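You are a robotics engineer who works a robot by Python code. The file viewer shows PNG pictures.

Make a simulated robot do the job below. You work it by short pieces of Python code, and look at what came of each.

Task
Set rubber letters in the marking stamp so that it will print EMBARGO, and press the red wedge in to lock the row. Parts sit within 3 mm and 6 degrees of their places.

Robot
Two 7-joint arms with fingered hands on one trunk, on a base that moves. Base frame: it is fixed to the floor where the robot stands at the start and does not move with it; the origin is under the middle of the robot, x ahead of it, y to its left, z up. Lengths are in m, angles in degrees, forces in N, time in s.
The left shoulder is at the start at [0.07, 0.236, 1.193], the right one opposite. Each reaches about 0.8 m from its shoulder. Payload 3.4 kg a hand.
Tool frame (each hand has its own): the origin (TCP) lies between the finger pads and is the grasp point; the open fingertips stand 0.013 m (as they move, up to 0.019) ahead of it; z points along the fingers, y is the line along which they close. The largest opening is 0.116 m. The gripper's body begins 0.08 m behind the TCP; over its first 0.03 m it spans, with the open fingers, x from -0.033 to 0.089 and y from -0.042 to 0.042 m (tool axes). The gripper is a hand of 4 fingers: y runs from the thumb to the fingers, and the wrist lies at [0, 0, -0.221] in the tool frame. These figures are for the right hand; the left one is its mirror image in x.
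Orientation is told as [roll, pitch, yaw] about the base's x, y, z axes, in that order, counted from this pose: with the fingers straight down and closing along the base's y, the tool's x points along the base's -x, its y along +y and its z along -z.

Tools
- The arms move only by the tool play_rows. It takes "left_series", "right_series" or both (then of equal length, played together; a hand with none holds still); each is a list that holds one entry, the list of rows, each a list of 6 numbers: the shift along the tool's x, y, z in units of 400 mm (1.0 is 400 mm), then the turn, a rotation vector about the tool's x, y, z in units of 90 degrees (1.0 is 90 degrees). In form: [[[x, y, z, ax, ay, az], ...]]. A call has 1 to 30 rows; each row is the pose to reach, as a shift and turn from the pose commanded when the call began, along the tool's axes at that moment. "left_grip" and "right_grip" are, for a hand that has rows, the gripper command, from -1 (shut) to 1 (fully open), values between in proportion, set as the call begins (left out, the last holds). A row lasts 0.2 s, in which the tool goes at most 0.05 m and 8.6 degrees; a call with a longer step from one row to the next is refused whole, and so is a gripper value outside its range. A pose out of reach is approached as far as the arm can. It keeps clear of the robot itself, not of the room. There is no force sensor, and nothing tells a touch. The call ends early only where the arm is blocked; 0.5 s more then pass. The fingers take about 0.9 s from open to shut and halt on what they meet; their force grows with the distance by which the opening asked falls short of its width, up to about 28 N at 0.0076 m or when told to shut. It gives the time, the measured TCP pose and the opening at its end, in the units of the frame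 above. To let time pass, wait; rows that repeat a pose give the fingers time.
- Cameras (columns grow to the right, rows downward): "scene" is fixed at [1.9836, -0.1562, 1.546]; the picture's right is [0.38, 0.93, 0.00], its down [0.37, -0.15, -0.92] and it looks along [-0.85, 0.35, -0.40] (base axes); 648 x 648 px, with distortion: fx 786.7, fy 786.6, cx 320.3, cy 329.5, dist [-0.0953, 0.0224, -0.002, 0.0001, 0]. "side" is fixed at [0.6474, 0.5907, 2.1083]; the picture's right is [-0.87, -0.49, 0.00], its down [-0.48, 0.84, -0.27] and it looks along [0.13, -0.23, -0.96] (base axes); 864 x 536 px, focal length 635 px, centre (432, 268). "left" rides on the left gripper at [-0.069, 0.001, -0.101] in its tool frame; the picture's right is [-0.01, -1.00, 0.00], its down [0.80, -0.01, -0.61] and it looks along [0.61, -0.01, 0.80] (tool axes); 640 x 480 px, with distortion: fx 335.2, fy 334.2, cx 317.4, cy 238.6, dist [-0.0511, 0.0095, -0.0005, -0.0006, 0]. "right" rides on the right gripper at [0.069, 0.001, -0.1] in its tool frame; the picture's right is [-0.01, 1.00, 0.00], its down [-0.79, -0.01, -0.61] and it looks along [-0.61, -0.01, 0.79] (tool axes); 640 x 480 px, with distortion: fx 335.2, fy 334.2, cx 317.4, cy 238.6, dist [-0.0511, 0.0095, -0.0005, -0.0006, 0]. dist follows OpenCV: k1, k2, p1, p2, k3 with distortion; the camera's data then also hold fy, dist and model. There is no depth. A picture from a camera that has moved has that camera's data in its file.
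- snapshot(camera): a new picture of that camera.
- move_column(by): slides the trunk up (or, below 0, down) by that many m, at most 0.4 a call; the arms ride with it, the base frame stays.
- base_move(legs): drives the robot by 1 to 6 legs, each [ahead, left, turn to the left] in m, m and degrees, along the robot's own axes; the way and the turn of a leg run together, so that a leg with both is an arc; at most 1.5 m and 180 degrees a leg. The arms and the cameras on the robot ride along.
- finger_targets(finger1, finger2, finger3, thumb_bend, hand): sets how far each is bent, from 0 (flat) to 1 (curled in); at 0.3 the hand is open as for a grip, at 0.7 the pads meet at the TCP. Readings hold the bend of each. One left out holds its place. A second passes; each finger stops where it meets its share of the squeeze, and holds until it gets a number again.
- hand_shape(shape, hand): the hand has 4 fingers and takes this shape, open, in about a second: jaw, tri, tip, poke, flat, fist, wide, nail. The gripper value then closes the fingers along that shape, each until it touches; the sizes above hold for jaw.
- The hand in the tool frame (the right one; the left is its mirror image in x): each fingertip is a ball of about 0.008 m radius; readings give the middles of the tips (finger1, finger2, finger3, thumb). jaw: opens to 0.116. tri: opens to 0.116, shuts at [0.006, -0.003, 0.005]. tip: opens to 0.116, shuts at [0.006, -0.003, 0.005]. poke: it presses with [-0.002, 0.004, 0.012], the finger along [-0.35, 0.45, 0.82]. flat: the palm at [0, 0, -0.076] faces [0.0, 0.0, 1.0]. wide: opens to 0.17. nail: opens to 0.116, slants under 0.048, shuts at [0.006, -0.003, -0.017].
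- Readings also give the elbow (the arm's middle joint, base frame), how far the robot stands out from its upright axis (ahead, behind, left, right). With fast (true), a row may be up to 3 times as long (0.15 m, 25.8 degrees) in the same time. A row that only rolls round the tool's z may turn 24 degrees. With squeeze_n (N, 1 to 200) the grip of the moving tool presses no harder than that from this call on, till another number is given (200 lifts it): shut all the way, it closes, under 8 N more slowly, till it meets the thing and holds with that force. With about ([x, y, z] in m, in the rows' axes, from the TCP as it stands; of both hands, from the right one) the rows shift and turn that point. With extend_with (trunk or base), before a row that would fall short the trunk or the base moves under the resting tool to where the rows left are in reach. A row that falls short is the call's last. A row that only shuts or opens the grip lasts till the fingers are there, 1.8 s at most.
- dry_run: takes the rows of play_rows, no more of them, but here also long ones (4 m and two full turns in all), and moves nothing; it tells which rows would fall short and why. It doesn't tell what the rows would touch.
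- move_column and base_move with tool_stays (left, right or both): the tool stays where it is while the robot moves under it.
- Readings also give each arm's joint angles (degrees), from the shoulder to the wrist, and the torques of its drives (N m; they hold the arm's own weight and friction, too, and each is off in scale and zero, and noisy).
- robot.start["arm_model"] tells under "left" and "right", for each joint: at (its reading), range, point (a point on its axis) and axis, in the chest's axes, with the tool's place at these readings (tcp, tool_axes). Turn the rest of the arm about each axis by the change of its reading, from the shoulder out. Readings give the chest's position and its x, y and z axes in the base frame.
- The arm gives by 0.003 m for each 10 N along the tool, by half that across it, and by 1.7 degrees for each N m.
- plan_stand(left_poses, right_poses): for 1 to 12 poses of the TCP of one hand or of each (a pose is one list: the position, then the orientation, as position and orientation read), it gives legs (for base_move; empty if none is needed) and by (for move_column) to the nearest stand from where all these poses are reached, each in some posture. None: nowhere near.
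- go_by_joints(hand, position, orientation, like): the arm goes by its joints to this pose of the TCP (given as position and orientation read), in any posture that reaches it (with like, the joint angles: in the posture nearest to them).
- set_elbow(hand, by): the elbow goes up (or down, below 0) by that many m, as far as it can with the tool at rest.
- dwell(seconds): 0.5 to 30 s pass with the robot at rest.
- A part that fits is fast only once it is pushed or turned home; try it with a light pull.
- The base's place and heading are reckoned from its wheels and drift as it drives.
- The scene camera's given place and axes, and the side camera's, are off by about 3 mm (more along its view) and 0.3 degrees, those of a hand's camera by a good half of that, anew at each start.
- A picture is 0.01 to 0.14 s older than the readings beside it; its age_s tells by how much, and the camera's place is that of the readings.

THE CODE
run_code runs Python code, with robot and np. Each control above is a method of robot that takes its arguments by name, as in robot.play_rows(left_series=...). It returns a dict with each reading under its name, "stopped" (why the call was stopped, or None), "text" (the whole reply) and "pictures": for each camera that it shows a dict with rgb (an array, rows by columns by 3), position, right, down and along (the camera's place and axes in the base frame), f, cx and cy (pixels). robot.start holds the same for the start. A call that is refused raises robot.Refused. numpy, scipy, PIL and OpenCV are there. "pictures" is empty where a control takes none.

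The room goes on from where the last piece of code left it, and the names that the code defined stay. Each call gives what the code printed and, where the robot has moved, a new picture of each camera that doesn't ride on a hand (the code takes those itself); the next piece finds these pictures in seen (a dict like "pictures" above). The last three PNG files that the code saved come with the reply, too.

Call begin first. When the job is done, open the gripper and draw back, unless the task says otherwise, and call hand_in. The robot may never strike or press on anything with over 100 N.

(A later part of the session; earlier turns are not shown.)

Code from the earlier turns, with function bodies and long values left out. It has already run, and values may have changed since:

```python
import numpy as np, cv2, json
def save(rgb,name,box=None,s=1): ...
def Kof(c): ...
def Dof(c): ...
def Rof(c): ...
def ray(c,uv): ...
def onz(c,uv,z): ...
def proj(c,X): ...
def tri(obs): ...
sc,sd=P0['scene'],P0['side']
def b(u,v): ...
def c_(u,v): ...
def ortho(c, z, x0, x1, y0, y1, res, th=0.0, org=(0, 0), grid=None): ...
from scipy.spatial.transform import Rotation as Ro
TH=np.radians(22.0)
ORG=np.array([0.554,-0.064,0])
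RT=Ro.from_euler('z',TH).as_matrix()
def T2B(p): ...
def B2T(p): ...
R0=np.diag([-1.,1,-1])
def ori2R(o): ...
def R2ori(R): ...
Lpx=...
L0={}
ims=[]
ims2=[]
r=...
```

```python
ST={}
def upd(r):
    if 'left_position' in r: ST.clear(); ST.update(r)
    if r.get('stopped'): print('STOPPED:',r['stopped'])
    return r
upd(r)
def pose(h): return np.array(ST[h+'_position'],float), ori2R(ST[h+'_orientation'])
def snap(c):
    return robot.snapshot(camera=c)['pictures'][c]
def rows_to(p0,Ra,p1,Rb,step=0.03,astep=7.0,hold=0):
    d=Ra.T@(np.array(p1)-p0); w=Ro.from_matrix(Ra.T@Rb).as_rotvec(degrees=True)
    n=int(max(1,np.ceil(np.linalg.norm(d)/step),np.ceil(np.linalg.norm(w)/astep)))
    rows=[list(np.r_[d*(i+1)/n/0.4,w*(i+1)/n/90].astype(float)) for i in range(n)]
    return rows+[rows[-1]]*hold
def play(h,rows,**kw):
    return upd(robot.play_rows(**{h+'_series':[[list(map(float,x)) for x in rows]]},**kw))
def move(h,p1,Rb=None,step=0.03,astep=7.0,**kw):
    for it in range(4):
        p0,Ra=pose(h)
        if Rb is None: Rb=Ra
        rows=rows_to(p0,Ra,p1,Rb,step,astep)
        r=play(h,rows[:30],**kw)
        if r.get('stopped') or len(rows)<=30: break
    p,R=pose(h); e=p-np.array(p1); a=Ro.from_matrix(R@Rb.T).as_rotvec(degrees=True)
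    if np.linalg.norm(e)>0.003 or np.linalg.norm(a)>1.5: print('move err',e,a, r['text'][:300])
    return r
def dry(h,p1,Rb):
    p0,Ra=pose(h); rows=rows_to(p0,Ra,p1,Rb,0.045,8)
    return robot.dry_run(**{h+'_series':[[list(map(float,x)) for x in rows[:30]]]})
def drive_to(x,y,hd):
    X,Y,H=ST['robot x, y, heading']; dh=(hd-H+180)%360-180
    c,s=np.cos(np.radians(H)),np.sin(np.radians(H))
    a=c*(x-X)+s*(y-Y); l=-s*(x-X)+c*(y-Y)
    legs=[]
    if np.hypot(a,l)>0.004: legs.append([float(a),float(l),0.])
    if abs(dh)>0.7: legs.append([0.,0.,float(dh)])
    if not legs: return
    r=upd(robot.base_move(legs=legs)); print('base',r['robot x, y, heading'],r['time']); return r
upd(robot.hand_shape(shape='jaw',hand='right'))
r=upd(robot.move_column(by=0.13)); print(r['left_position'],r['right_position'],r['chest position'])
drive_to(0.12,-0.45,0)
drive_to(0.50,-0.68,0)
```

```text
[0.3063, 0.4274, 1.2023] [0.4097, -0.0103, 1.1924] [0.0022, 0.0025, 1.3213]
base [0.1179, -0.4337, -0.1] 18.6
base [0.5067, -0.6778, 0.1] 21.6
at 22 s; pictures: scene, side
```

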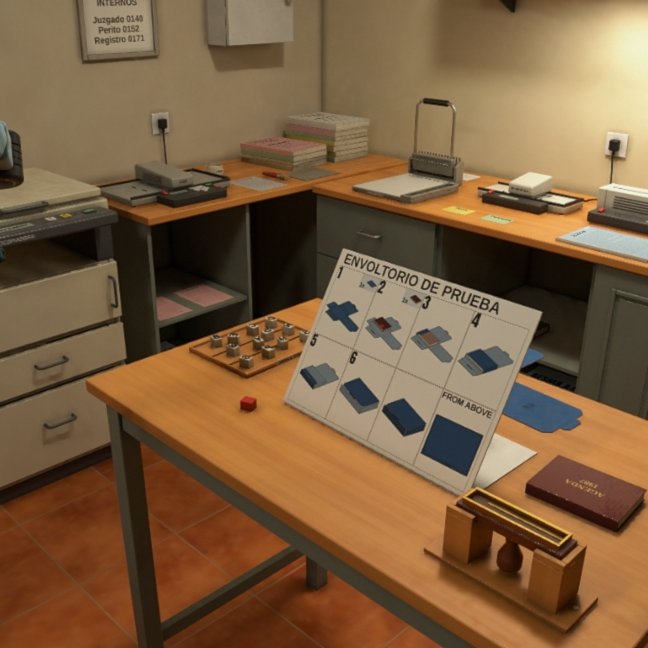

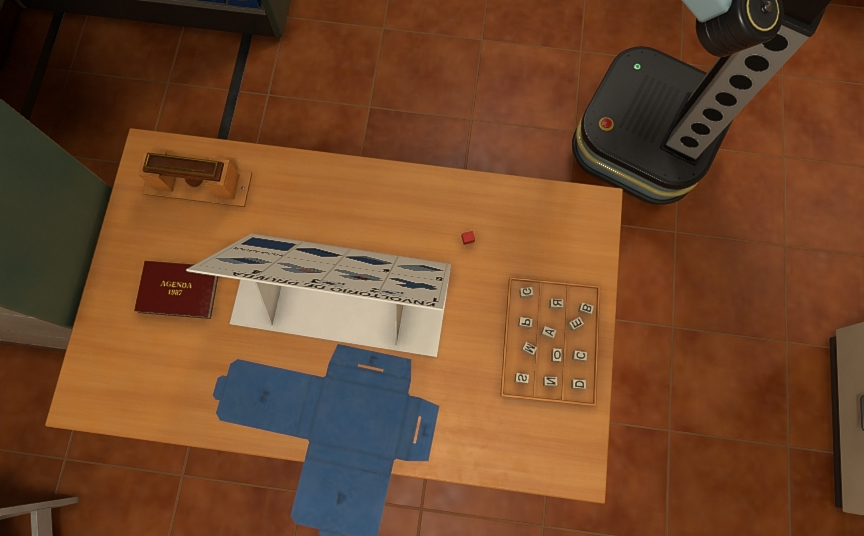

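```python
p=T2B([0.40,-0.48,0]); drive_to(p[0],p[1],112)
p=T2B([0.78,-0.27,0]); drive_to(p[0],p[1],112)
for h in ['left','right']: print(h,B2T(pose(h)[0]),ST[h+'_orientation'],ST[h+'_joint angles'],B2T(ST[h+'_elbow']))
save(np.hstack([snap('left')['rgb'],snap('right')['rgb']]),'a.png')
```

```text
base [1.0969, -0.3701, 110.3] 30.1
STOPPED: stopped in leg 2: the robot was blocked (the scanner: something stands in an arm's way); the commanded pose is now the measured one
base [1.3648, -0.0337, 109.9] 34.2
left [0.3491 0.0479 1.2036] [-0.2, 0.0, 109.9] [-50.9, 75.9, 77.1, 124.7, 97.3, -115.7, 113.3] [ 0.2584 -0.2112  1.2915]
right [0.7934 0.1356 1.1934] [-0.1, 0.2, 110.0] [80.1, 14.6, -63.1, 100.0, 84.1, -115.5, -8.3] [1.0592 0.0561 1.2871]
at 34 s; pictures: scene, side, a.png
```

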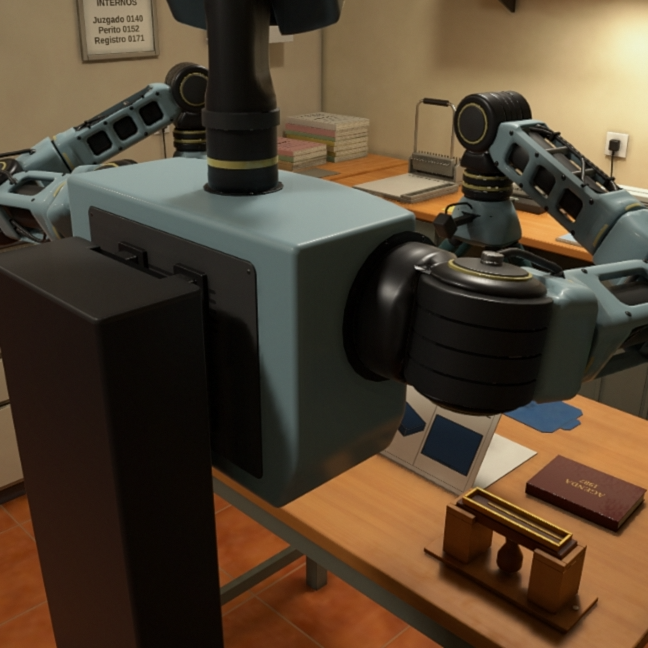

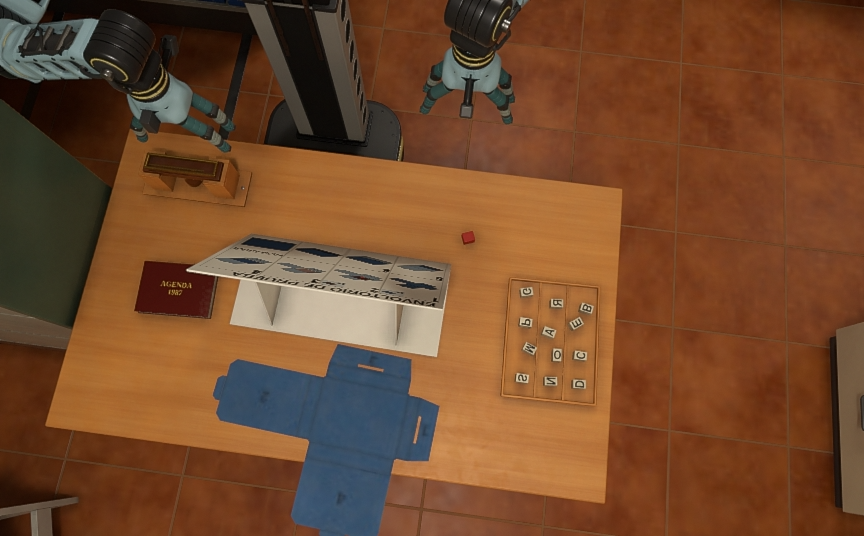

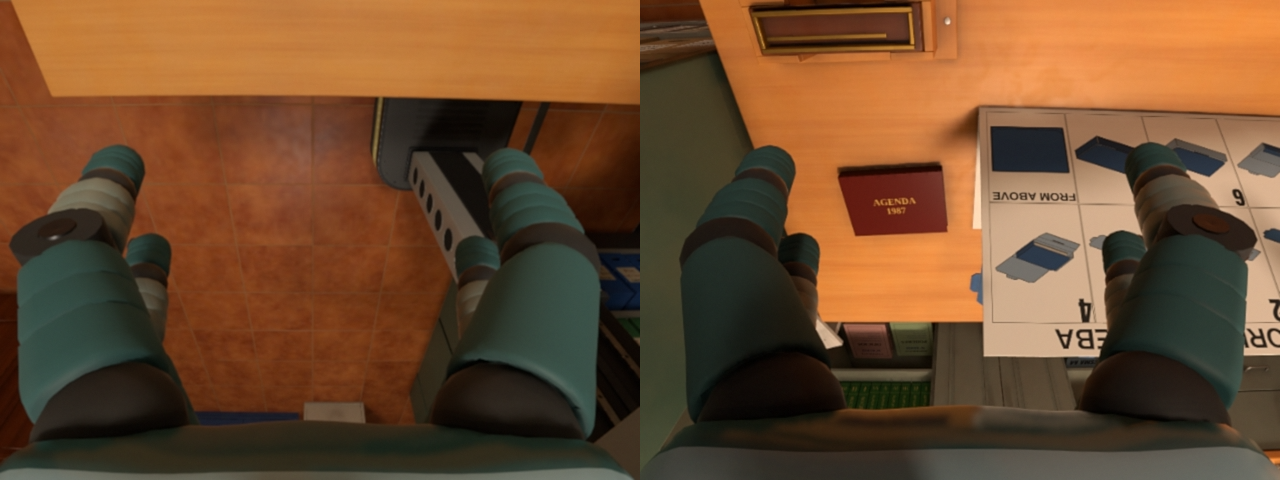

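```python
cr=snap('right'); save(cr['rgb'],'a.png',s=1.6)
def bear(c,uv):
    o,d=ray(c,uv); o=B2T(o); d=RT.T@d; return o[:2],d[:2]/np.linalg.norm(d[:2])
for uv in [(110,187),(0,100)]: print(bear(sd,uv))
for uv in [(78,53),(0,72),(40,63)]: print(bear(cr,uv))
o1,d1=bear(sd,(0,100)); o2,d2=bear(cr,(0,72))
t=np.linalg.solve(np.c_[d1,-d2],o2-o1); print(o1+t[0]*d1)
print(ST['stands out'], B2T([*ST['robot x, y, heading'][:2],0]))
```

```text
(array([0.3319, 0.572 ]), array([ 0.8677, -0.4971]))
(array([0.3319, 0.572 ]), array([ 0.868 , -0.4965]))
(array([0.787, 0.067]), array([0.9885, 0.151 ]))
(array([0.787, 0.067]), array([0.9897, 0.1431]))
(array([0.787, 0.067]), array([0.9889, 0.1488]))
[1.1286 0.1163]
[0.45, 0.263, 0.572, 0.343] [ 0.7631 -0.2756  0.    ]
at 34 s; pictures: a.png
```

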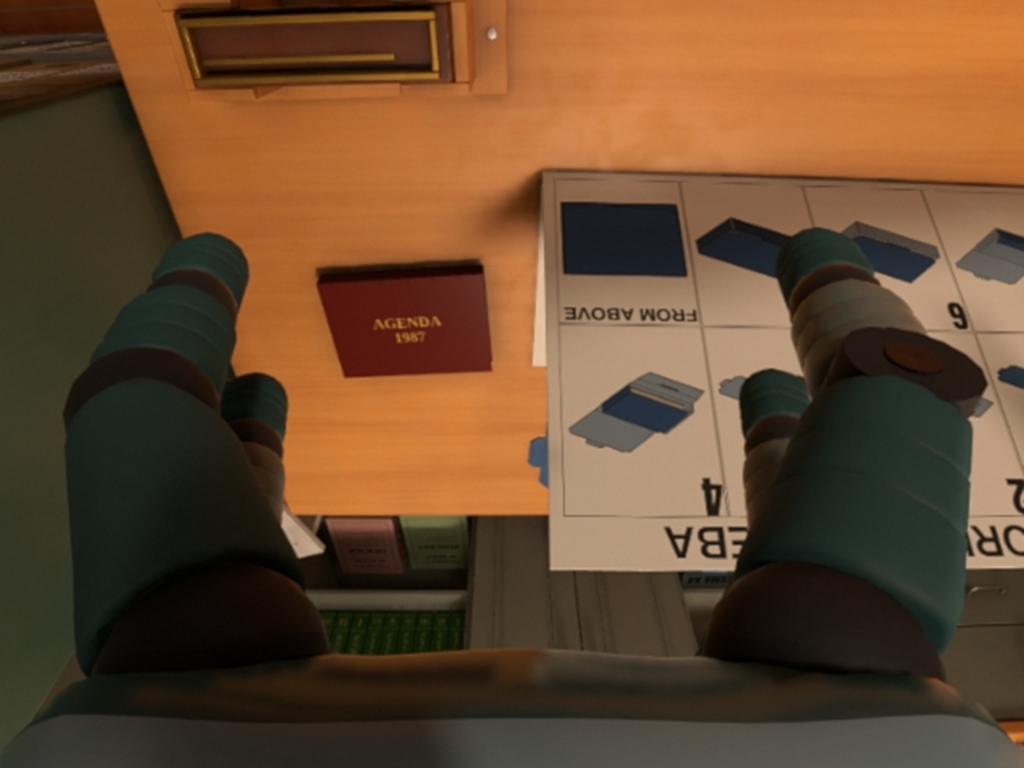

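```python
r=upd(robot.base_move(legs=[[-0.10,0.20,0]])); print(r['robot x, y, heading'])
def rob2B(p):
    X,Y,H=ST['robot x, y, heading']; return np.array([X,Y,0])+Ro.from_euler('z',H,degrees=True).apply(p)
def B2rob(p):
    X,Y,H=ST['robot x, y, heading']; return Ro.from_euler('z',-H,degrees=True).apply(np.array(p)-np.array([X,Y,0]))
H=ST['robot x, y, heading'][2]
print(dry('right',rob2B([0.36,-0.30,1.10]),ori2R([0,0,H-30]))['text'])
print(dry('right',rob2B([0.12,-0.50,1.02]),ori2R([0,0,H-80]))['text'])
```

```text
[1.213, -0.1938, 110.0]
every row is in reach
right fingertips at the last pose, as now bent (base frame): [[1.306, 0.241, 1.094], [1.312, 0.279, 1.095], [1.442, 0.256, 1.095], [1.435, 0.218, 1.094]]
right hand would fall short: row 6, 7, 8, 9, 10, 11, 12, 13, 14 (row 6: joint 4 at its end (1 is at the shoulder); short by 0.033 m and 4.0 degrees; another posture of the arm reaches the last pose; with extend_with the robot looks for a place from which the rows are in reach)
right fingertips at the last pose, as now bent (base frame): [[1.594, 0.138, 1.014], [1.626, 0.158, 1.015], [1.692, 0.043, 1.014], [1.659, 0.024, 1.013]]
at 36 s; pictures: scene, side
```

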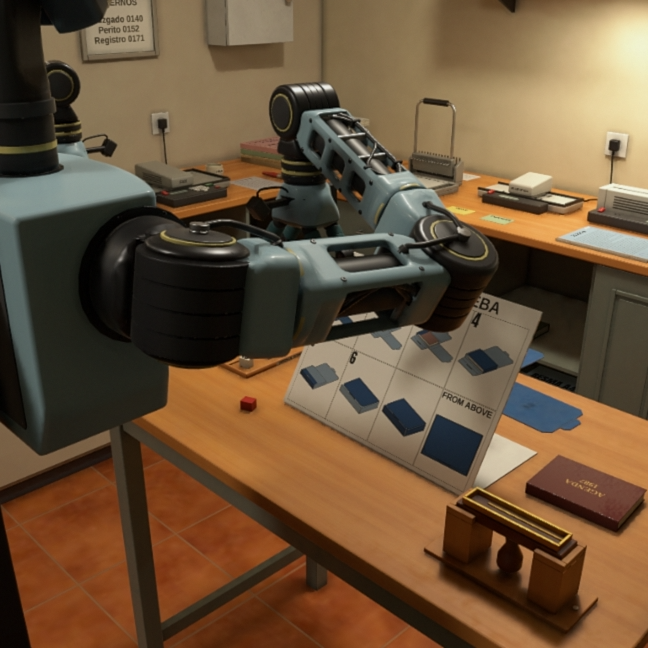

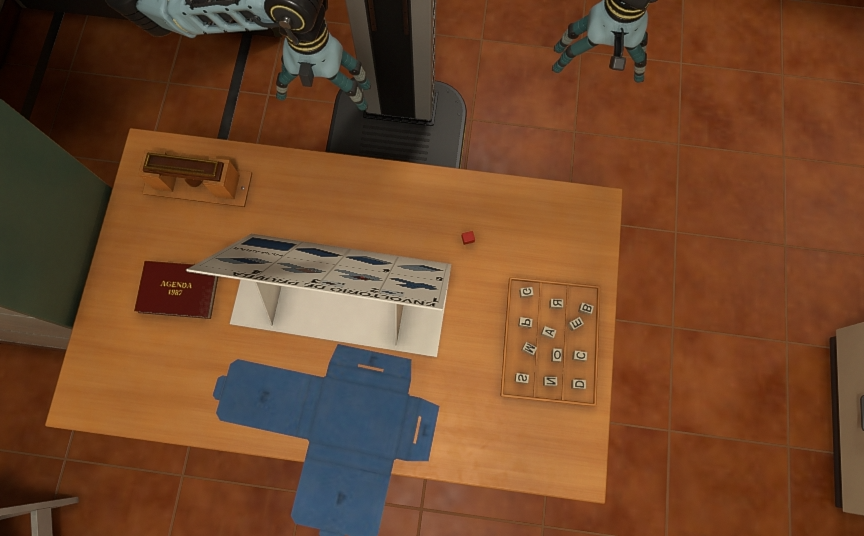

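```python
AM=robot.start['arm_model']
def fk(h,q):
    m=AM[h]; R=np.eye(3); t=np.zeros(3); pts=[]
    for i in range(7):
        a=np.array(m['axis'][i],float); a/=np.linalg.norm(a); p=np.array(m['point'][i],float)
        pts.append(R@p+t)
        Ri=Ro.from_rotvec(a*np.radians(q[i]-m['at'][i])).as_matrix()
        t=R@(p-Ri@p)+t; R=R@Ri
    Rt=np.array(m['tool_axes'],float).T; u,s,vt=np.linalg.svd(Rt)
    return R@np.array(m['tcp'])+t, R@(u@vt), np.array(pts)
def chest(): return np.array(ST['chest position']), np.array(ST['chest axes']).T
cp,cR=chest()
for h in ['left','right']:
    p,R,pts=fk(h,ST[h+'_joint angles']); print(cp+cR@p,pose(h)[0],R2ori(cR@R),ST[h+'_orientation'])
for q in [[0,0,0,0,0,0,0],[-20,12,0,25,0,0,0],[-25,12,0,30,0,0,0],[-30,15,0,30,60,0,0]]:
    p,R,pts=fk('right',q); print(q,p,R2ori(R),pts[3],pts[5])
```

```text
[ 0.7066 -0.053   1.2061] [ 0.7045 -0.0511  1.2042] [ -0.1777  -0.1275 109.9018] [-0.2, 0.1, 109.9]
[1.0842 0.1929 1.196 ] [1.0829 0.1932 1.1941] [ -0.1192  -0.1176 109.9503] [-0.2, 0.1, 110.0]
[0, 0, 0, 0, 0, 0, 0] [ 0.0692 -0.2366 -0.7986] [  0.1247   0.0819 -90.0065] [ 0.0967 -0.2374 -0.2736] [ 0.0687 -0.2369 -0.5772]
[-20, 12, 0, 25, 0, 0, 0] [ 0.0254 -0.3949 -0.7771] [  4.7238 -11.1939 -85.8726] [ 0.0034 -0.2943 -0.2616] [ 0.0041 -0.3535 -0.5606]
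[-25, 12, 0, 30, 0, 0, 0] [ 0.0035 -0.391  -0.7712] [  4.6469 -10.791  -84.8968] [-0.0191 -0.2943 -0.255 ] [-0.018  -0.3515 -0.5545]
[-30, 15, 0, 30, 60, 0, 0] [-0.0589 -0.4288 -0.7549] [  10.8561   -7.0285 -143.1556] [-0.0393 -0.3083 -0.2436] [-0.0626 -0.3795 -0.5391]
at 36 s; pictures: none, as the robot has not moved
```

```python
r=upd(robot.base_move(legs=[[-0.13,0.05,0]])); print(r['robot x, y, heading'],B2T([*r['robot x, y, heading'][:2],0]))
q=[-25,12,0,30,0,0,0]
p,R,pts=fk('right',q); cp,cR=chest()
try:
    r=upd(robot.go_by_joints(hand='right',position=list(map(float,cp+cR@p)),orientation=list(map(float,R2ori(cR@R))),like=q))
    print(r['right_joint angles'],B2rob(r['right_position']),B2rob(r['right_elbow']),r['stands out'],r['time'])
except robot.Refused as e: print('refused',e)
```

```text
[1.21, -0.3327, 109.9] [ 0.5076 -0.4949  0.    ]
[-25.5, 12.6, -1.4, 31.1, 0.4, -0.6, 1.3] [ 0.0073 -0.3924  0.5532] [-0.0183 -0.2984  1.0665] [0.401, 0.263, 0.571, 0.426] 42.7
at 43 s; pictures: scene, side
```

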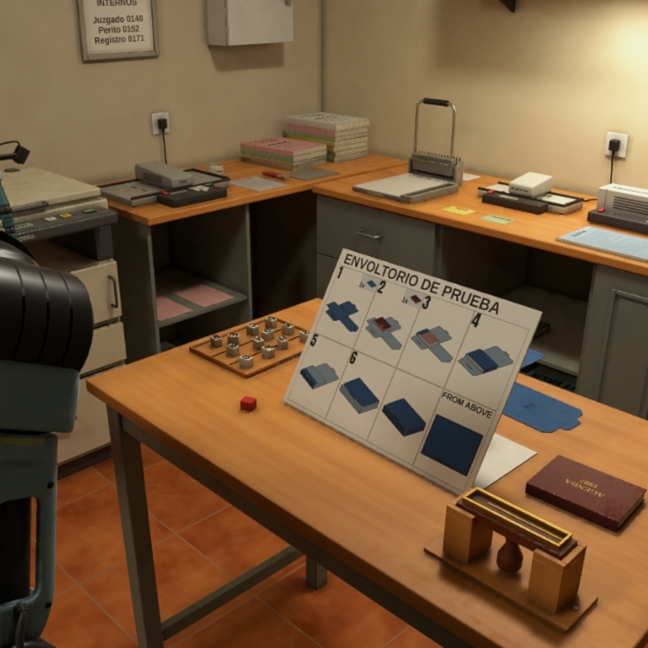

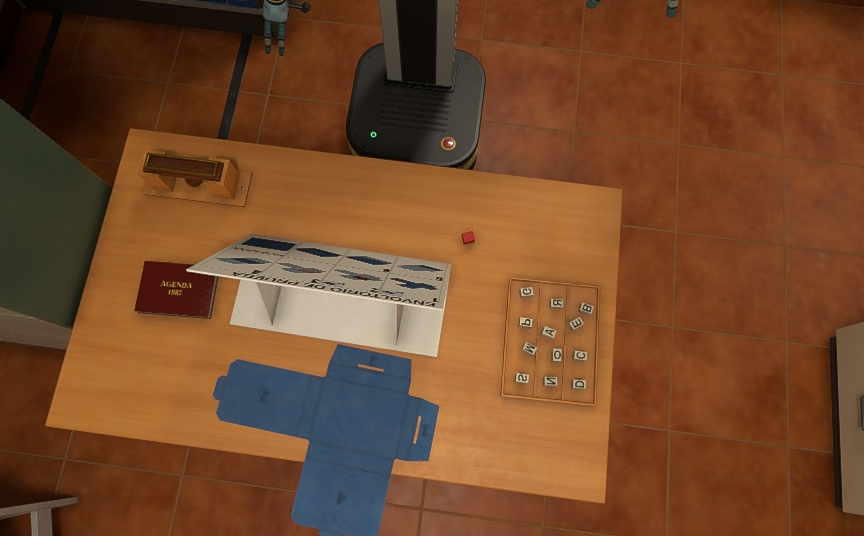

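```python
def Rphi(phi,tilt=0.):   # phi: direction TCP->camera in the table frame (deg); tilt about tool y
    return ori2R([0,0,phi+np.degrees(TH)])@Ro.from_euler('y',tilt,degrees=True).as_matrix()
def curphi():
    R=pose('left')[1]; y=R[:,1]; return (np.degrees(np.arctan2(y[1],y[0]))-90-np.degrees(TH)+180)%360-180
def path_rows(p1,R1,dyaw=None,step=0.03,astep=7.0):
    p0,Ra=pose('left'); p1=np.array(p1,float)
    if dyaw is None: return rows_to(p0,Ra,p1,R1,step,astep)
    Rz=Ro.from_euler('z',dyaw,degrees=True).as_matrix(); w=Ro.from_matrix((Rz@Ra).T@R1).as_rotvec(degrees=True)
    n=int(max(1,np.ceil(np.linalg.norm(p1-p0)/step),np.ceil((abs(dyaw)+np.linalg.norm(w))/astep)))
    out=[]
    for i in range(1,n+1):
        s=i/n; R=Ro.from_euler('z',dyaw*s,degrees=True).as_matrix()@Ra@Ro.from_rotvec(w*s,degrees=True).as_matrix()
        out.append(list(np.r_[Ra.T@(p1-p0)*s/0.4,Ro.from_matrix(Ra.T@R).as_rotvec(degrees=True)/90]))
    return out
def info():
    p=pose('left')[0]; print('t',ST['time'],'TCP(T)',B2T(p),'phi %.1f'%curphi(),'ori',ST['left_orientation'],'q',ST['left_joint angles'],'elbow(T)',B2T(ST['left_elbow']),'chest z',ST['chest position'][2])
H=ST['robot x, y, heading'][2]
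move('left',rob2B([0.40,0.28,1.14]),ori2R([0,0,H-90]));info()
move('left',rob2B([0.40,0.15,1.10]),ori2R([0,0,H-180]));info()
move('left',rob2B([0.38,0.05,1.08]),ori2R([0,0,H-268]));info()
upd(robot.finger_targets(hand='left',finger1=0.55,thumb_bend=0.55,finger2=0,finger3=0))
upd(robot.finger_targets(hand='left',finger2=0,finger3=0)); print(ST['left_fingertips'],ST['left_bend'])
```

```text
t 46.7 TCP(T) [ 0.2423 -0.0871  1.1394] phi -2.3 ori [0.0, -0.2, 19.7] q [-49.8, 109.9, 53.4, 122.0, 101.9, -84.7, 47.1] elbow(T) [ 0.033  -0.3063  1.3844] chest z 1.3224
t 49.9 TCP(T) [ 0.3741 -0.0876  1.1006] phi -91.9 ori [-0.3, -0.2, -69.9] q [-57.1, 137.8, 54.5, 120.0, 105.6, -68.8, -22.4] elbow(T) [ 0.1173 -0.2192  1.4268] chest z 1.3221
move err [-0.0361 -0.0053  0.0075] [ 0.1838 -0.2417 30.6999] time: 53.0
left_position: [0.9975, 0.0024, 1.0875]
left_orientation: [0.0, 0.3, -127.4]
left_grip_width: 0.1159
left_shape: jaw
left_bend: [0.3, 0.3, 0.3, 0.3]
left_fingertips: [[-0.0189, 0.0669, 0.0047], [0.0194, 0.066, 0.0047], [0.0185, -0.0666, 0.0048], [-0.0195, -0.0667, 0.0049]]
left_joint angl
t 53.0 TCP(T) [ 0.4361 -0.1046  1.0875] phi -149.4 ori [0.0, 0.3, -127.4] q [-66.1, 146.4, 63.5, 118.5, 101.9, -69.5, -69.1] elbow(T) [ 0.1549 -0.1813  1.408 ] chest z 1.3217
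[[-0.0194, 0.0293, 0.0044], [0.019, 0.0919, -0.0115], [0.0185, -0.0926, -0.0121], [-0.0187, -0.0301, 0.0047]] [0.55, 0.0, 0.0, 0.55]
at 55 s; pictures: scene, side
```

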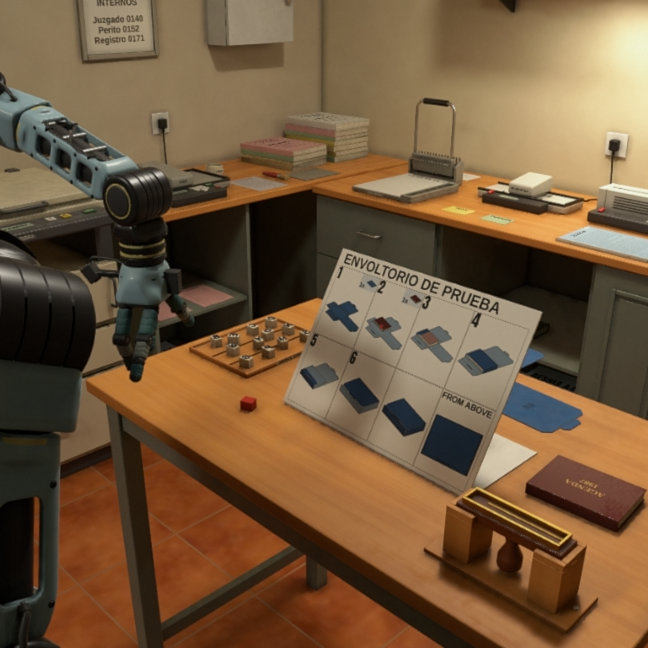

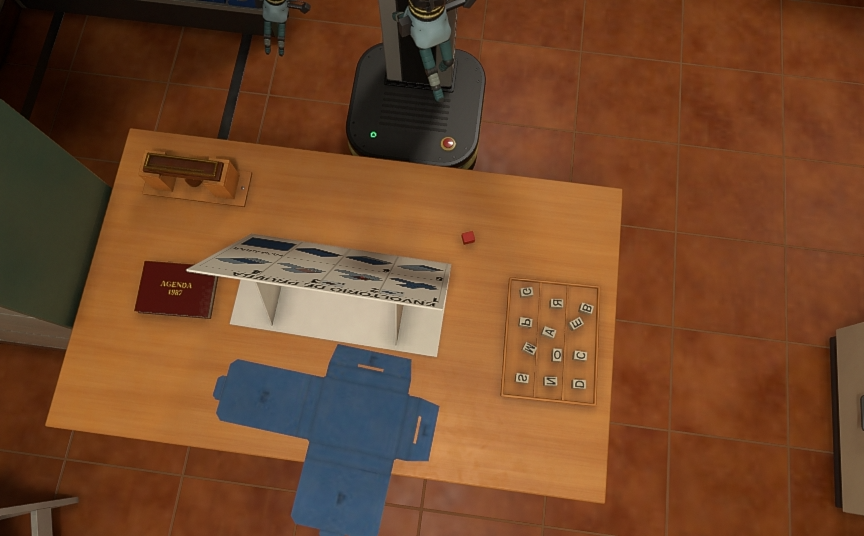

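```python
from scipy.optimize import least_squares
def ik(h,pB,RB,q0,w=1e-4):
    cp,cR=chest(); p=cR.T@(np.array(pB)-cp); R=cR.T@RB
    rg=np.array(AM[h]['range'])
    def f(q):
        pp,RR,_=fk(h,q); return np.r_[(pp-p)*10,Ro.from_matrix(RR@R.T).as_rotvec(),w*(q-q0)]
    s=least_squares(f,np.clip(q0,rg[:,0]+1,rg[:,1]-1),bounds=(rg[:,0],rg[:,1])); return s.x,np.linalg.norm(s.fun[:6]),fk(h,s.x)[2]
tp=rob2B([0.40,0.10,1.10]); tR=ori2R([0,0,H+90])
for q0 in [[80,20,-75,105,90,-100,-110],[90,30,-90,105,90,-90,-110],[70,30,-80,105,90,-90,-110]]:
    q,e,pts=ik('left',tp,tR,np.array(q0,float)); print(q,e,pts[3])
q,e,pts=ik('left',tp,tR,np.array([80,20,-75,105,90,-100,-110.]))
try:
    r=upd(robot.go_by_joints(hand='left',position=list(map(float,tp)),orientation=list(map(float,R2ori(tR))),like=list(map(float,q)))); info()
except robot.Refused as e: print('refused',e)
```

```text
[  77.0345   39.5131  -76.5855  116.4823   83.3368  -98.8403 -104.6303] 1.8549208807554033e-05 [ 0.292   0.3869 -0.0435]
[  89.8662   40.6692  -90.0506  116.4824   89.9288  -89.8298 -104.0999] 1.2902775303582381e-05 [0.2936 0.3908 0.0007]
[  78.5582   39.7764  -78.1867  116.4827   84.15    -97.7471 -104.5095] 1.207180577927442e-05 [ 0.2923  0.3878 -0.0382]
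t 59.2 TCP(T) [ 0.4216 -0.0911  1.0996] phi 178.1 ori [0.0, 0.0, -159.9] q [75.6, 38.9, -75.0, 116.7, 82.4, -100.2, -104.2] elbow(T) [ 0.1368 -0.1833  1.269 ] chest z 1.3219
at 59 s; pictures: scene, side
```

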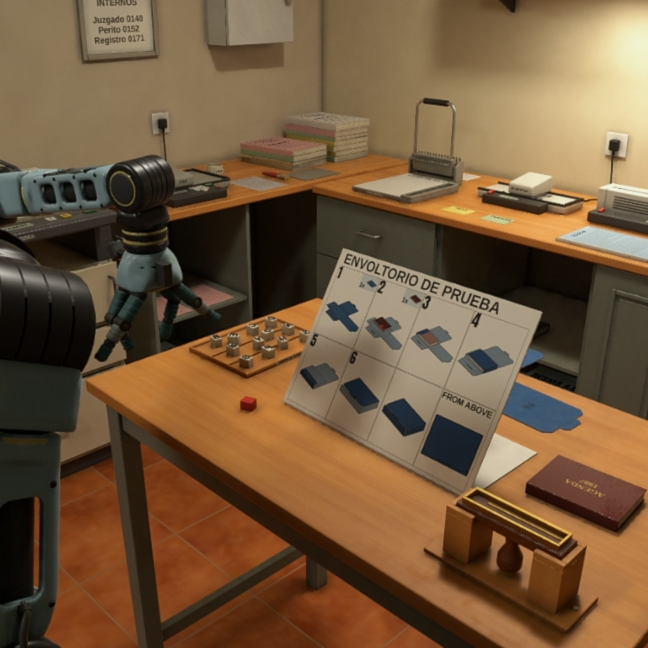

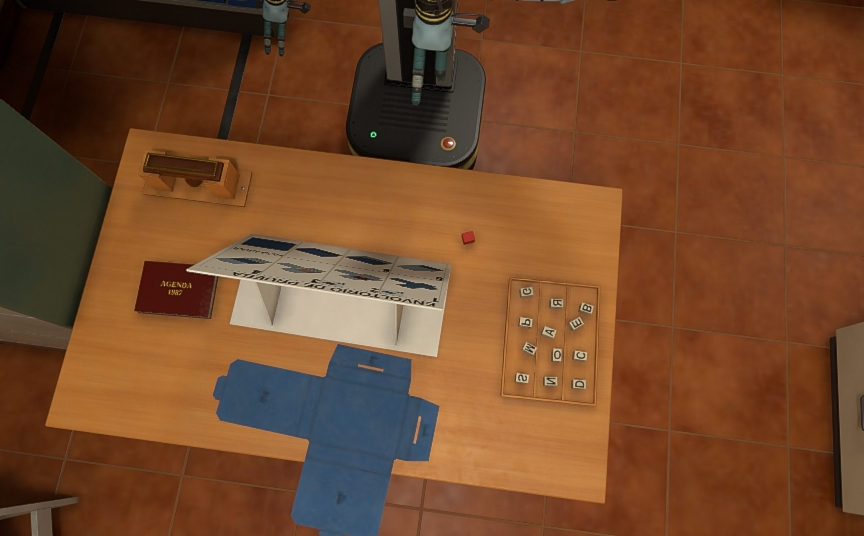

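```python
def driveT(u,v,hd=90):
    p=T2B([u,v,0]); return drive_to(p[0],p[1],hd+np.degrees(TH))
driveT(0.86,-0.30)
info()
move('left',T2B([0.86,0.107,1.04]),Rphi(180)); info()
c=snap('left'); save(c['rgb'],'a.png',s=1.6)
```

```text
base [1.46, -0.0139, 111.8] 62.3
t 62.3 TCP(T) [0.7588 0.1031 1.0992] phi 179.9 ori [0.1, 0.0, -158.1] q [75.5, 38.9, -74.9, 116.6, 82.5, -100.2, -104.2] elbow(T) [0.4745 0.0015 1.2722] chest z 1.3216
t 63.6 TCP(T) [0.8594 0.1076 1.0402] phi 179.9 ori [0.1, -0.1, -158.1] q [71.8, 18.5, -82.0, 101.3, 73.5, -95.4, -98.9] elbow(T) [0.562  0.0315 1.241 ] chest z 1.322
at 64 s; pictures: scene, side, a.png
```

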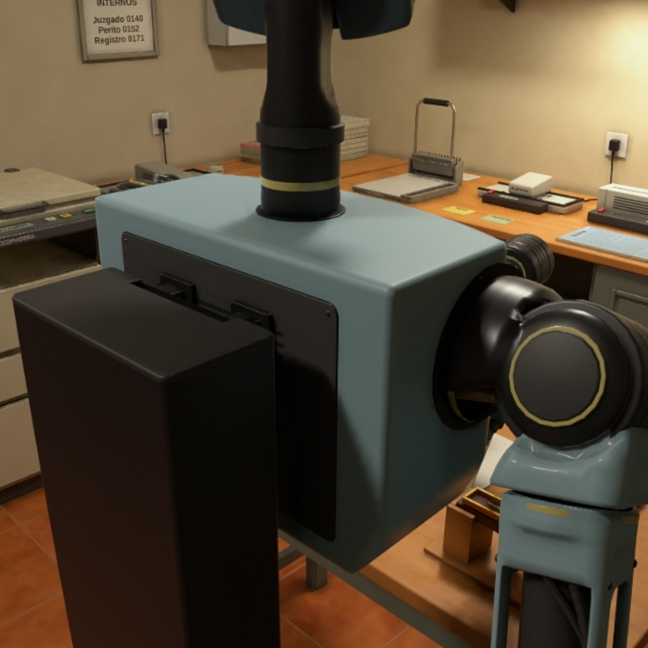

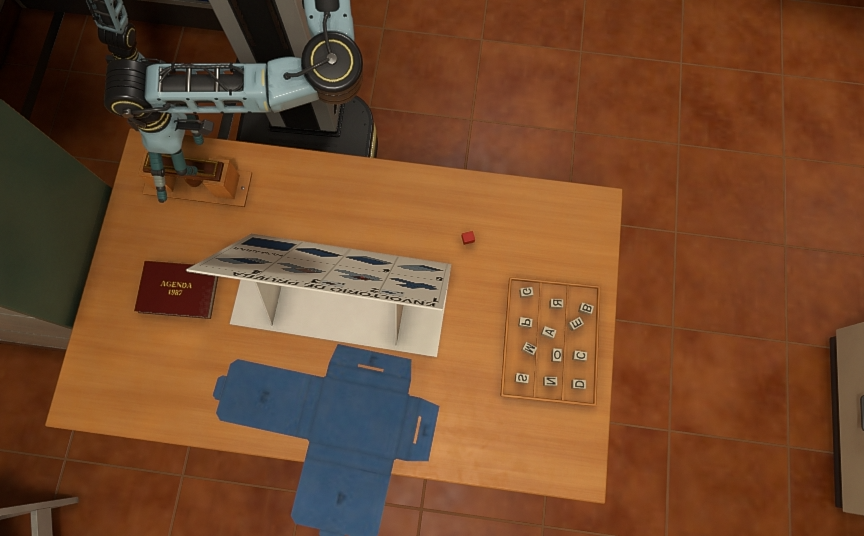

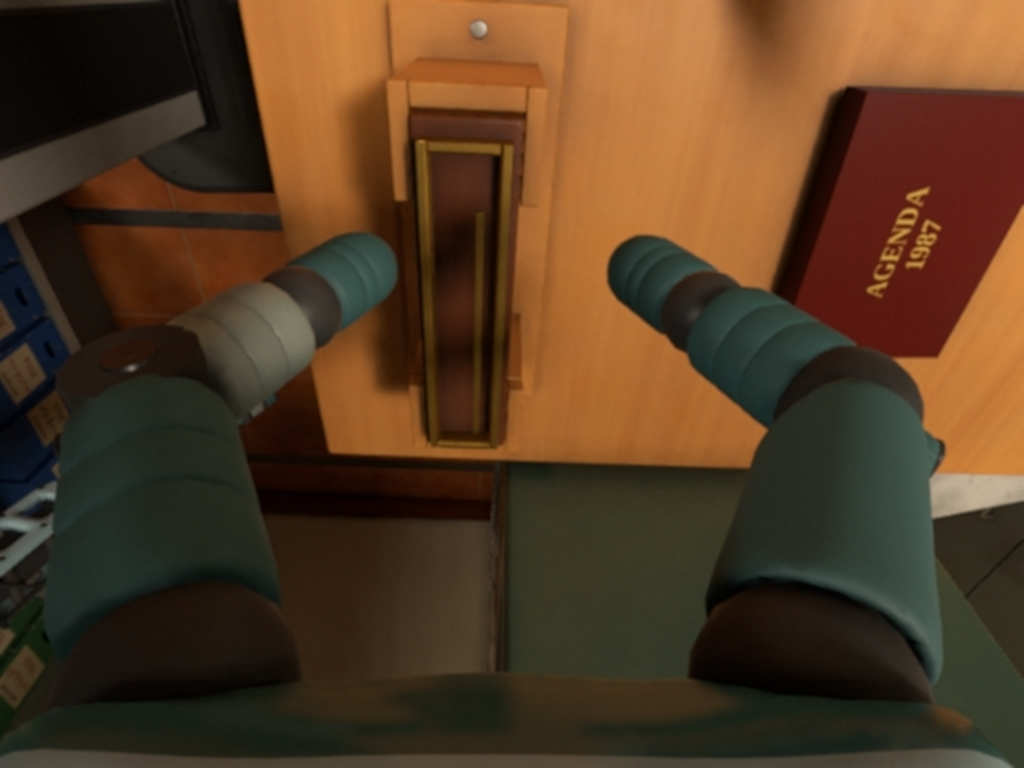

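```python
VS=[]
def view(store,u,v,z,phi,tilt=0.):
    move('left',T2B([u,v,z]),Rphi(phi,tilt)); 
    c=snap('left'); c['tcp']=pose('left'); store.append(c); return c
c['tcp']=pose('left'); VS.append(c)
for a in [(0.85,0.093,0.99,180),(0.90,0.093,0.985,180),(0.94,0.093,0.985,180),(0.87,0.10,0.99,150),(0.88,0.085,0.995,-140),(0.89,0.085,0.995,-90),(0.87,0.095,1.0,-45)]:
    view(VS,*a); info()
save(np.vstack([np.hstack([v['rgb'] for v in VS[0:2]]),np.hstack([v['rgb'] for v in VS[2:4]])]),'a.png')
save(np.vstack([np.hstack([v['rgb'] for v in VS[4:6]]),np.hstack([v['rgb'] for v in VS[6:8]])]),'b.png')
save(VS[1]['rgb'],'c.png',(220,60,420,400),3)
```

```text
t 64.7 TCP(T) [0.851  0.0929 0.9907] phi -180.0 ori [0.1, -0.1, -158.0] q [67.0, 21.0, -86.0, 103.1, 68.1, -90.5, -98.5] elbow(T) [0.5527 0.0212 1.2188] chest z 1.322
t 65.6 TCP(T) [0.8984 0.0933 0.9841] phi -180.0 ori [-0.2, 0.2, -158.0] q [66.6, 11.3, -86.7, 94.7, 66.8, -90.1, -97.1] elbow(T) [0.6018 0.0276 1.2118] chest z 1.322
t 66.6 TCP(T) [0.9411 0.0911 0.9847] phi 179.9 ori [0.0, 0.2, -158.1] q [66.8, 2.5, -86.7, 86.2, 66.7, -90.4, -96.9] elbow(T) [0.6434 0.0284 1.2176] chest z 1.322
move err [-0.0005  0.0025  0.0022] [0.0138 0.099  0.1   ] time: 68.2
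left_position: [1.3227, 0.3571, 0.9922]
left_orientation: [0.0, -0.1, 172.1]
left_grip_width: 0.0453
left_shape: fingers
left_bend: [0.55, 0.0, 0.0, 0.55]
left_fingertips: [[-0.0194, 0.0293, 0.0044], [0.0184, 0.0924, -0.0121], [0.0185, -0.0926, -0.0121], [-0.0187, -0.0301, 0.0047]]
left_j
t 68.2 TCP(T) [0.8705 0.1025 0.9922] phi 150.1 ori [0.0, -0.1, 172.1] q [70.5, 16.8, -88.9, 98.3, 70.8, -88.1, -128.1] elbow(T) [0.5751 0.0303 1.2309] chest z 1.3219
t 70.8 TCP(T) [0.8792 0.0829 0.9938] phi -140.0 ori [0.0, -0.1, -118.0] q [63.0, 14.9, -82.2, 100.6, 64.4, -94.9, -57.0] elbow(T) [0.5792 0.0176 1.2046] chest z 1.3219
t 73.0 TCP(T) [0.891  0.0862 0.9962] phi -89.6 ori [-0.1, -0.1, -67.6] q [57.9, 11.8, -76.8, 98.5, 59.3, -99.4, -9.1] elbow(T) [0.5967 0.0108 1.1848] chest z 1.3225
t 75.0 TCP(T) [0.8694 0.0964 0.9999] phi -45.2 ori [0.0, 0.0, -23.2] q [53.0, 14.0, -70.3, 100.2, 55.3, -103.6, 30.7] elbow(T) [0.5829 0.0012 1.1626] chest z 1.322
at 75 s; pictures: scene, side, a.png, b.png, c.png
```

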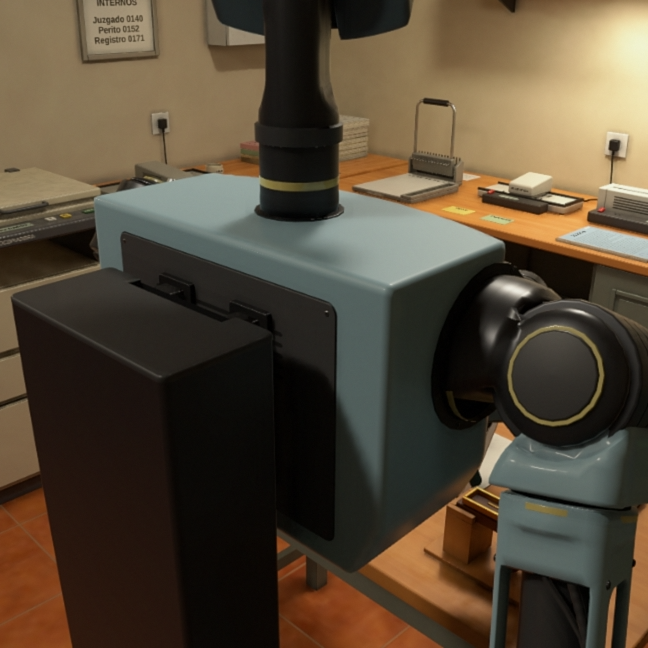

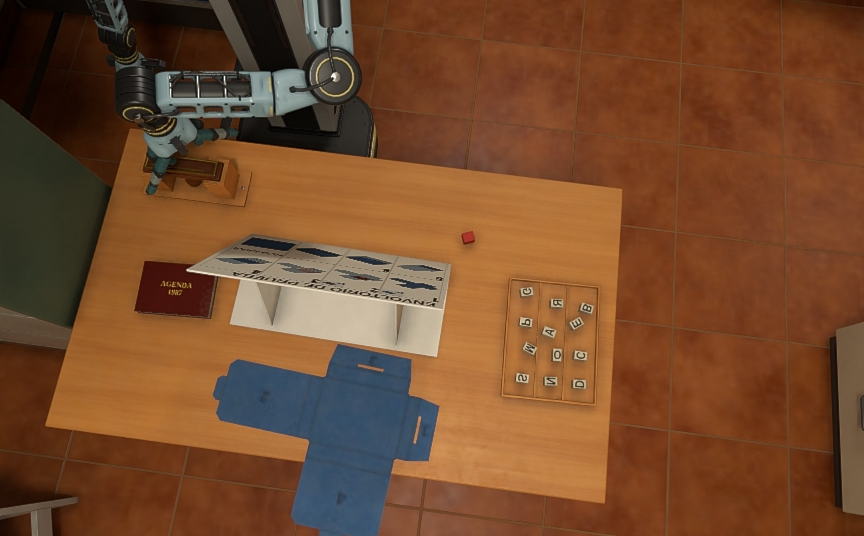

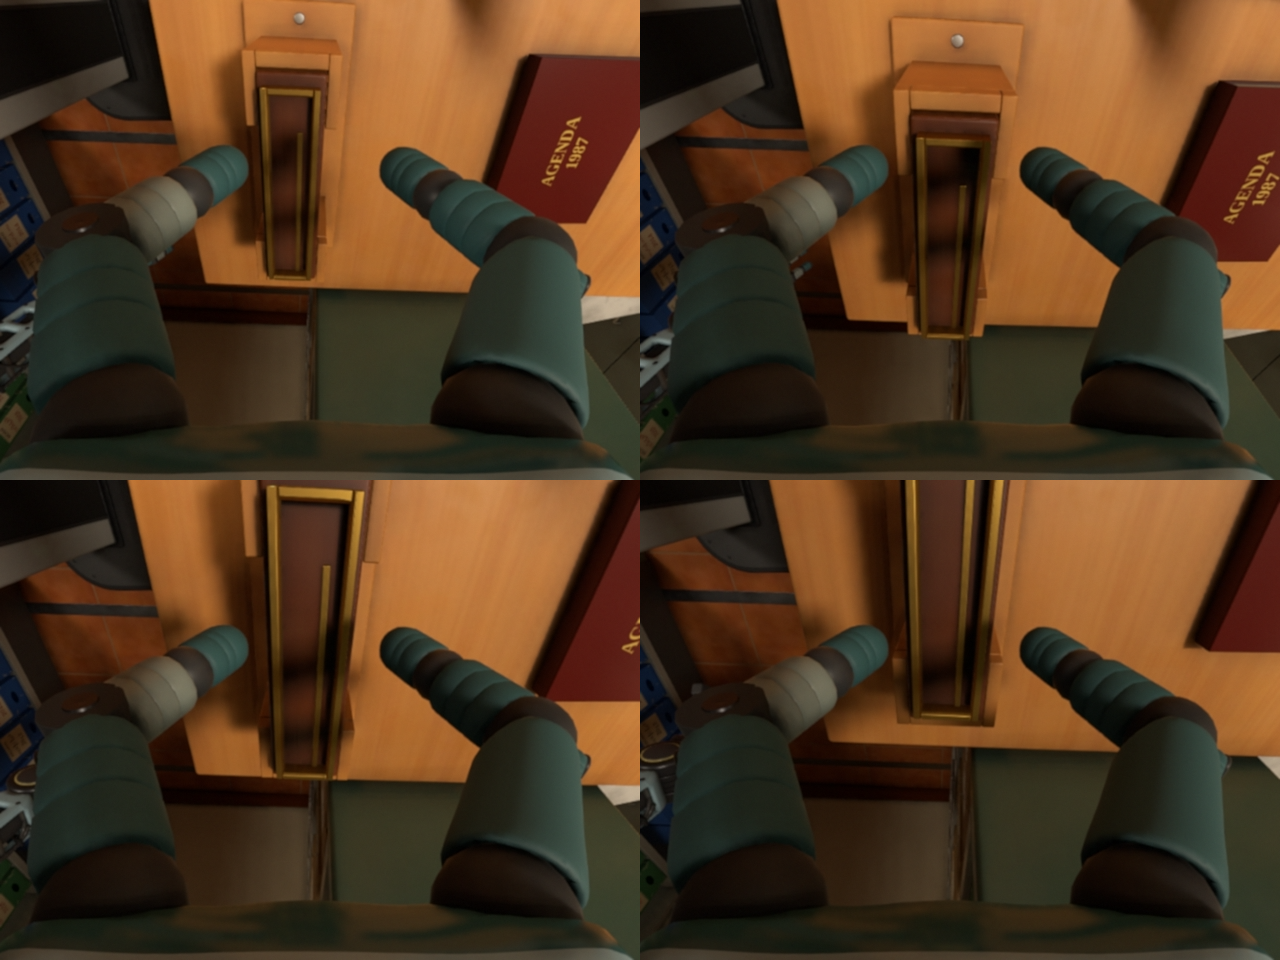

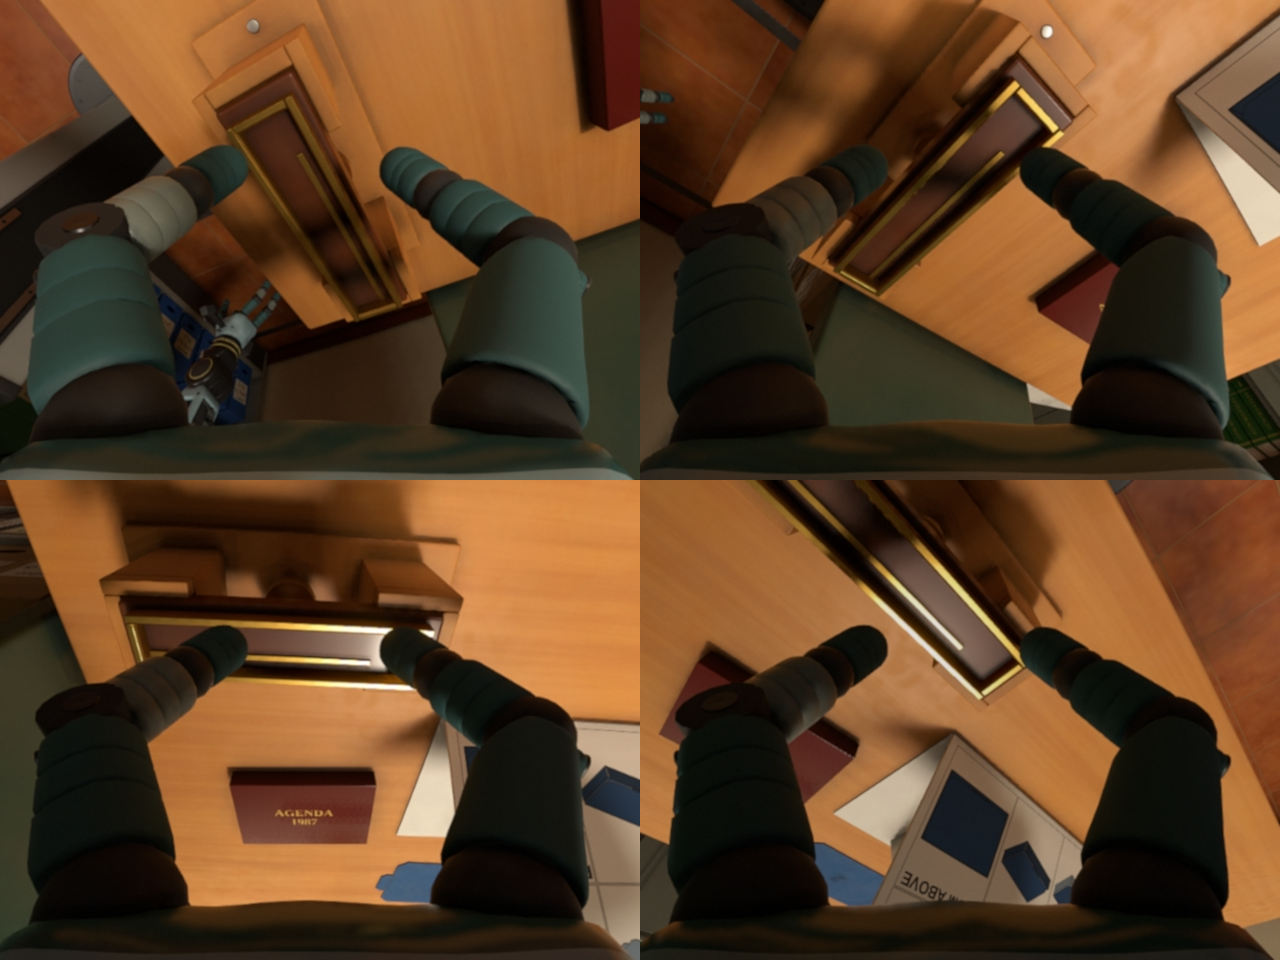

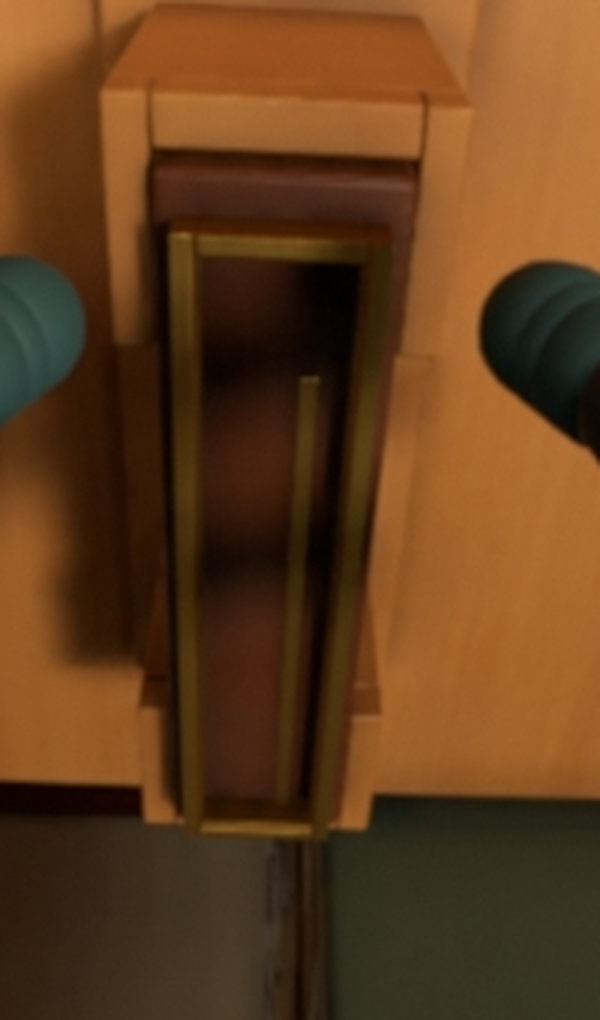

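```python
def gam(rgb,g=0.65): return (255*(np.asarray(rgb)/255.)**g).astype(np.uint8)
def zoom(c,box,s,g=0.7,ticks=10):
    x0,y0,x1,y1=box
    im=cv2.resize(gam(c['rgb'] if isinstance(c,dict) else c,g)[y0:y1,x0:x1],None,fx=s,fy=s,interpolation=cv2.INTER_CUBIC)
    if ticks:
        for x in range(-(-x0//ticks)*ticks,x1,ticks):
            i=int((x-x0+.5)*s); cv2.line(im,(i,0),(i,6),(0,255,255),1); cv2.putText(im,str(x),(i-10,18),0,0.35,(0,255,255))
        for y in range(-(-y0//ticks)*ticks,y1,ticks):
            j=int((y-y0+.5)*s); cv2.line(im,(0,j),(6,j),(0,255,255),1); cv2.putText(im,str(y),(8,j+4),0,0.35,(0,255,255))
    return im
save(zoom(VS[2],(250,0,385,110),8),'a.png')
save(zoom(VS[3],(250,160,375,260),8),'b.png')
save(zoom(VS[6],(100,100,460,230),4,ticks=20),'c.png')
```

```text
at 75 s; pictures: a.png, b.png, c.png
```

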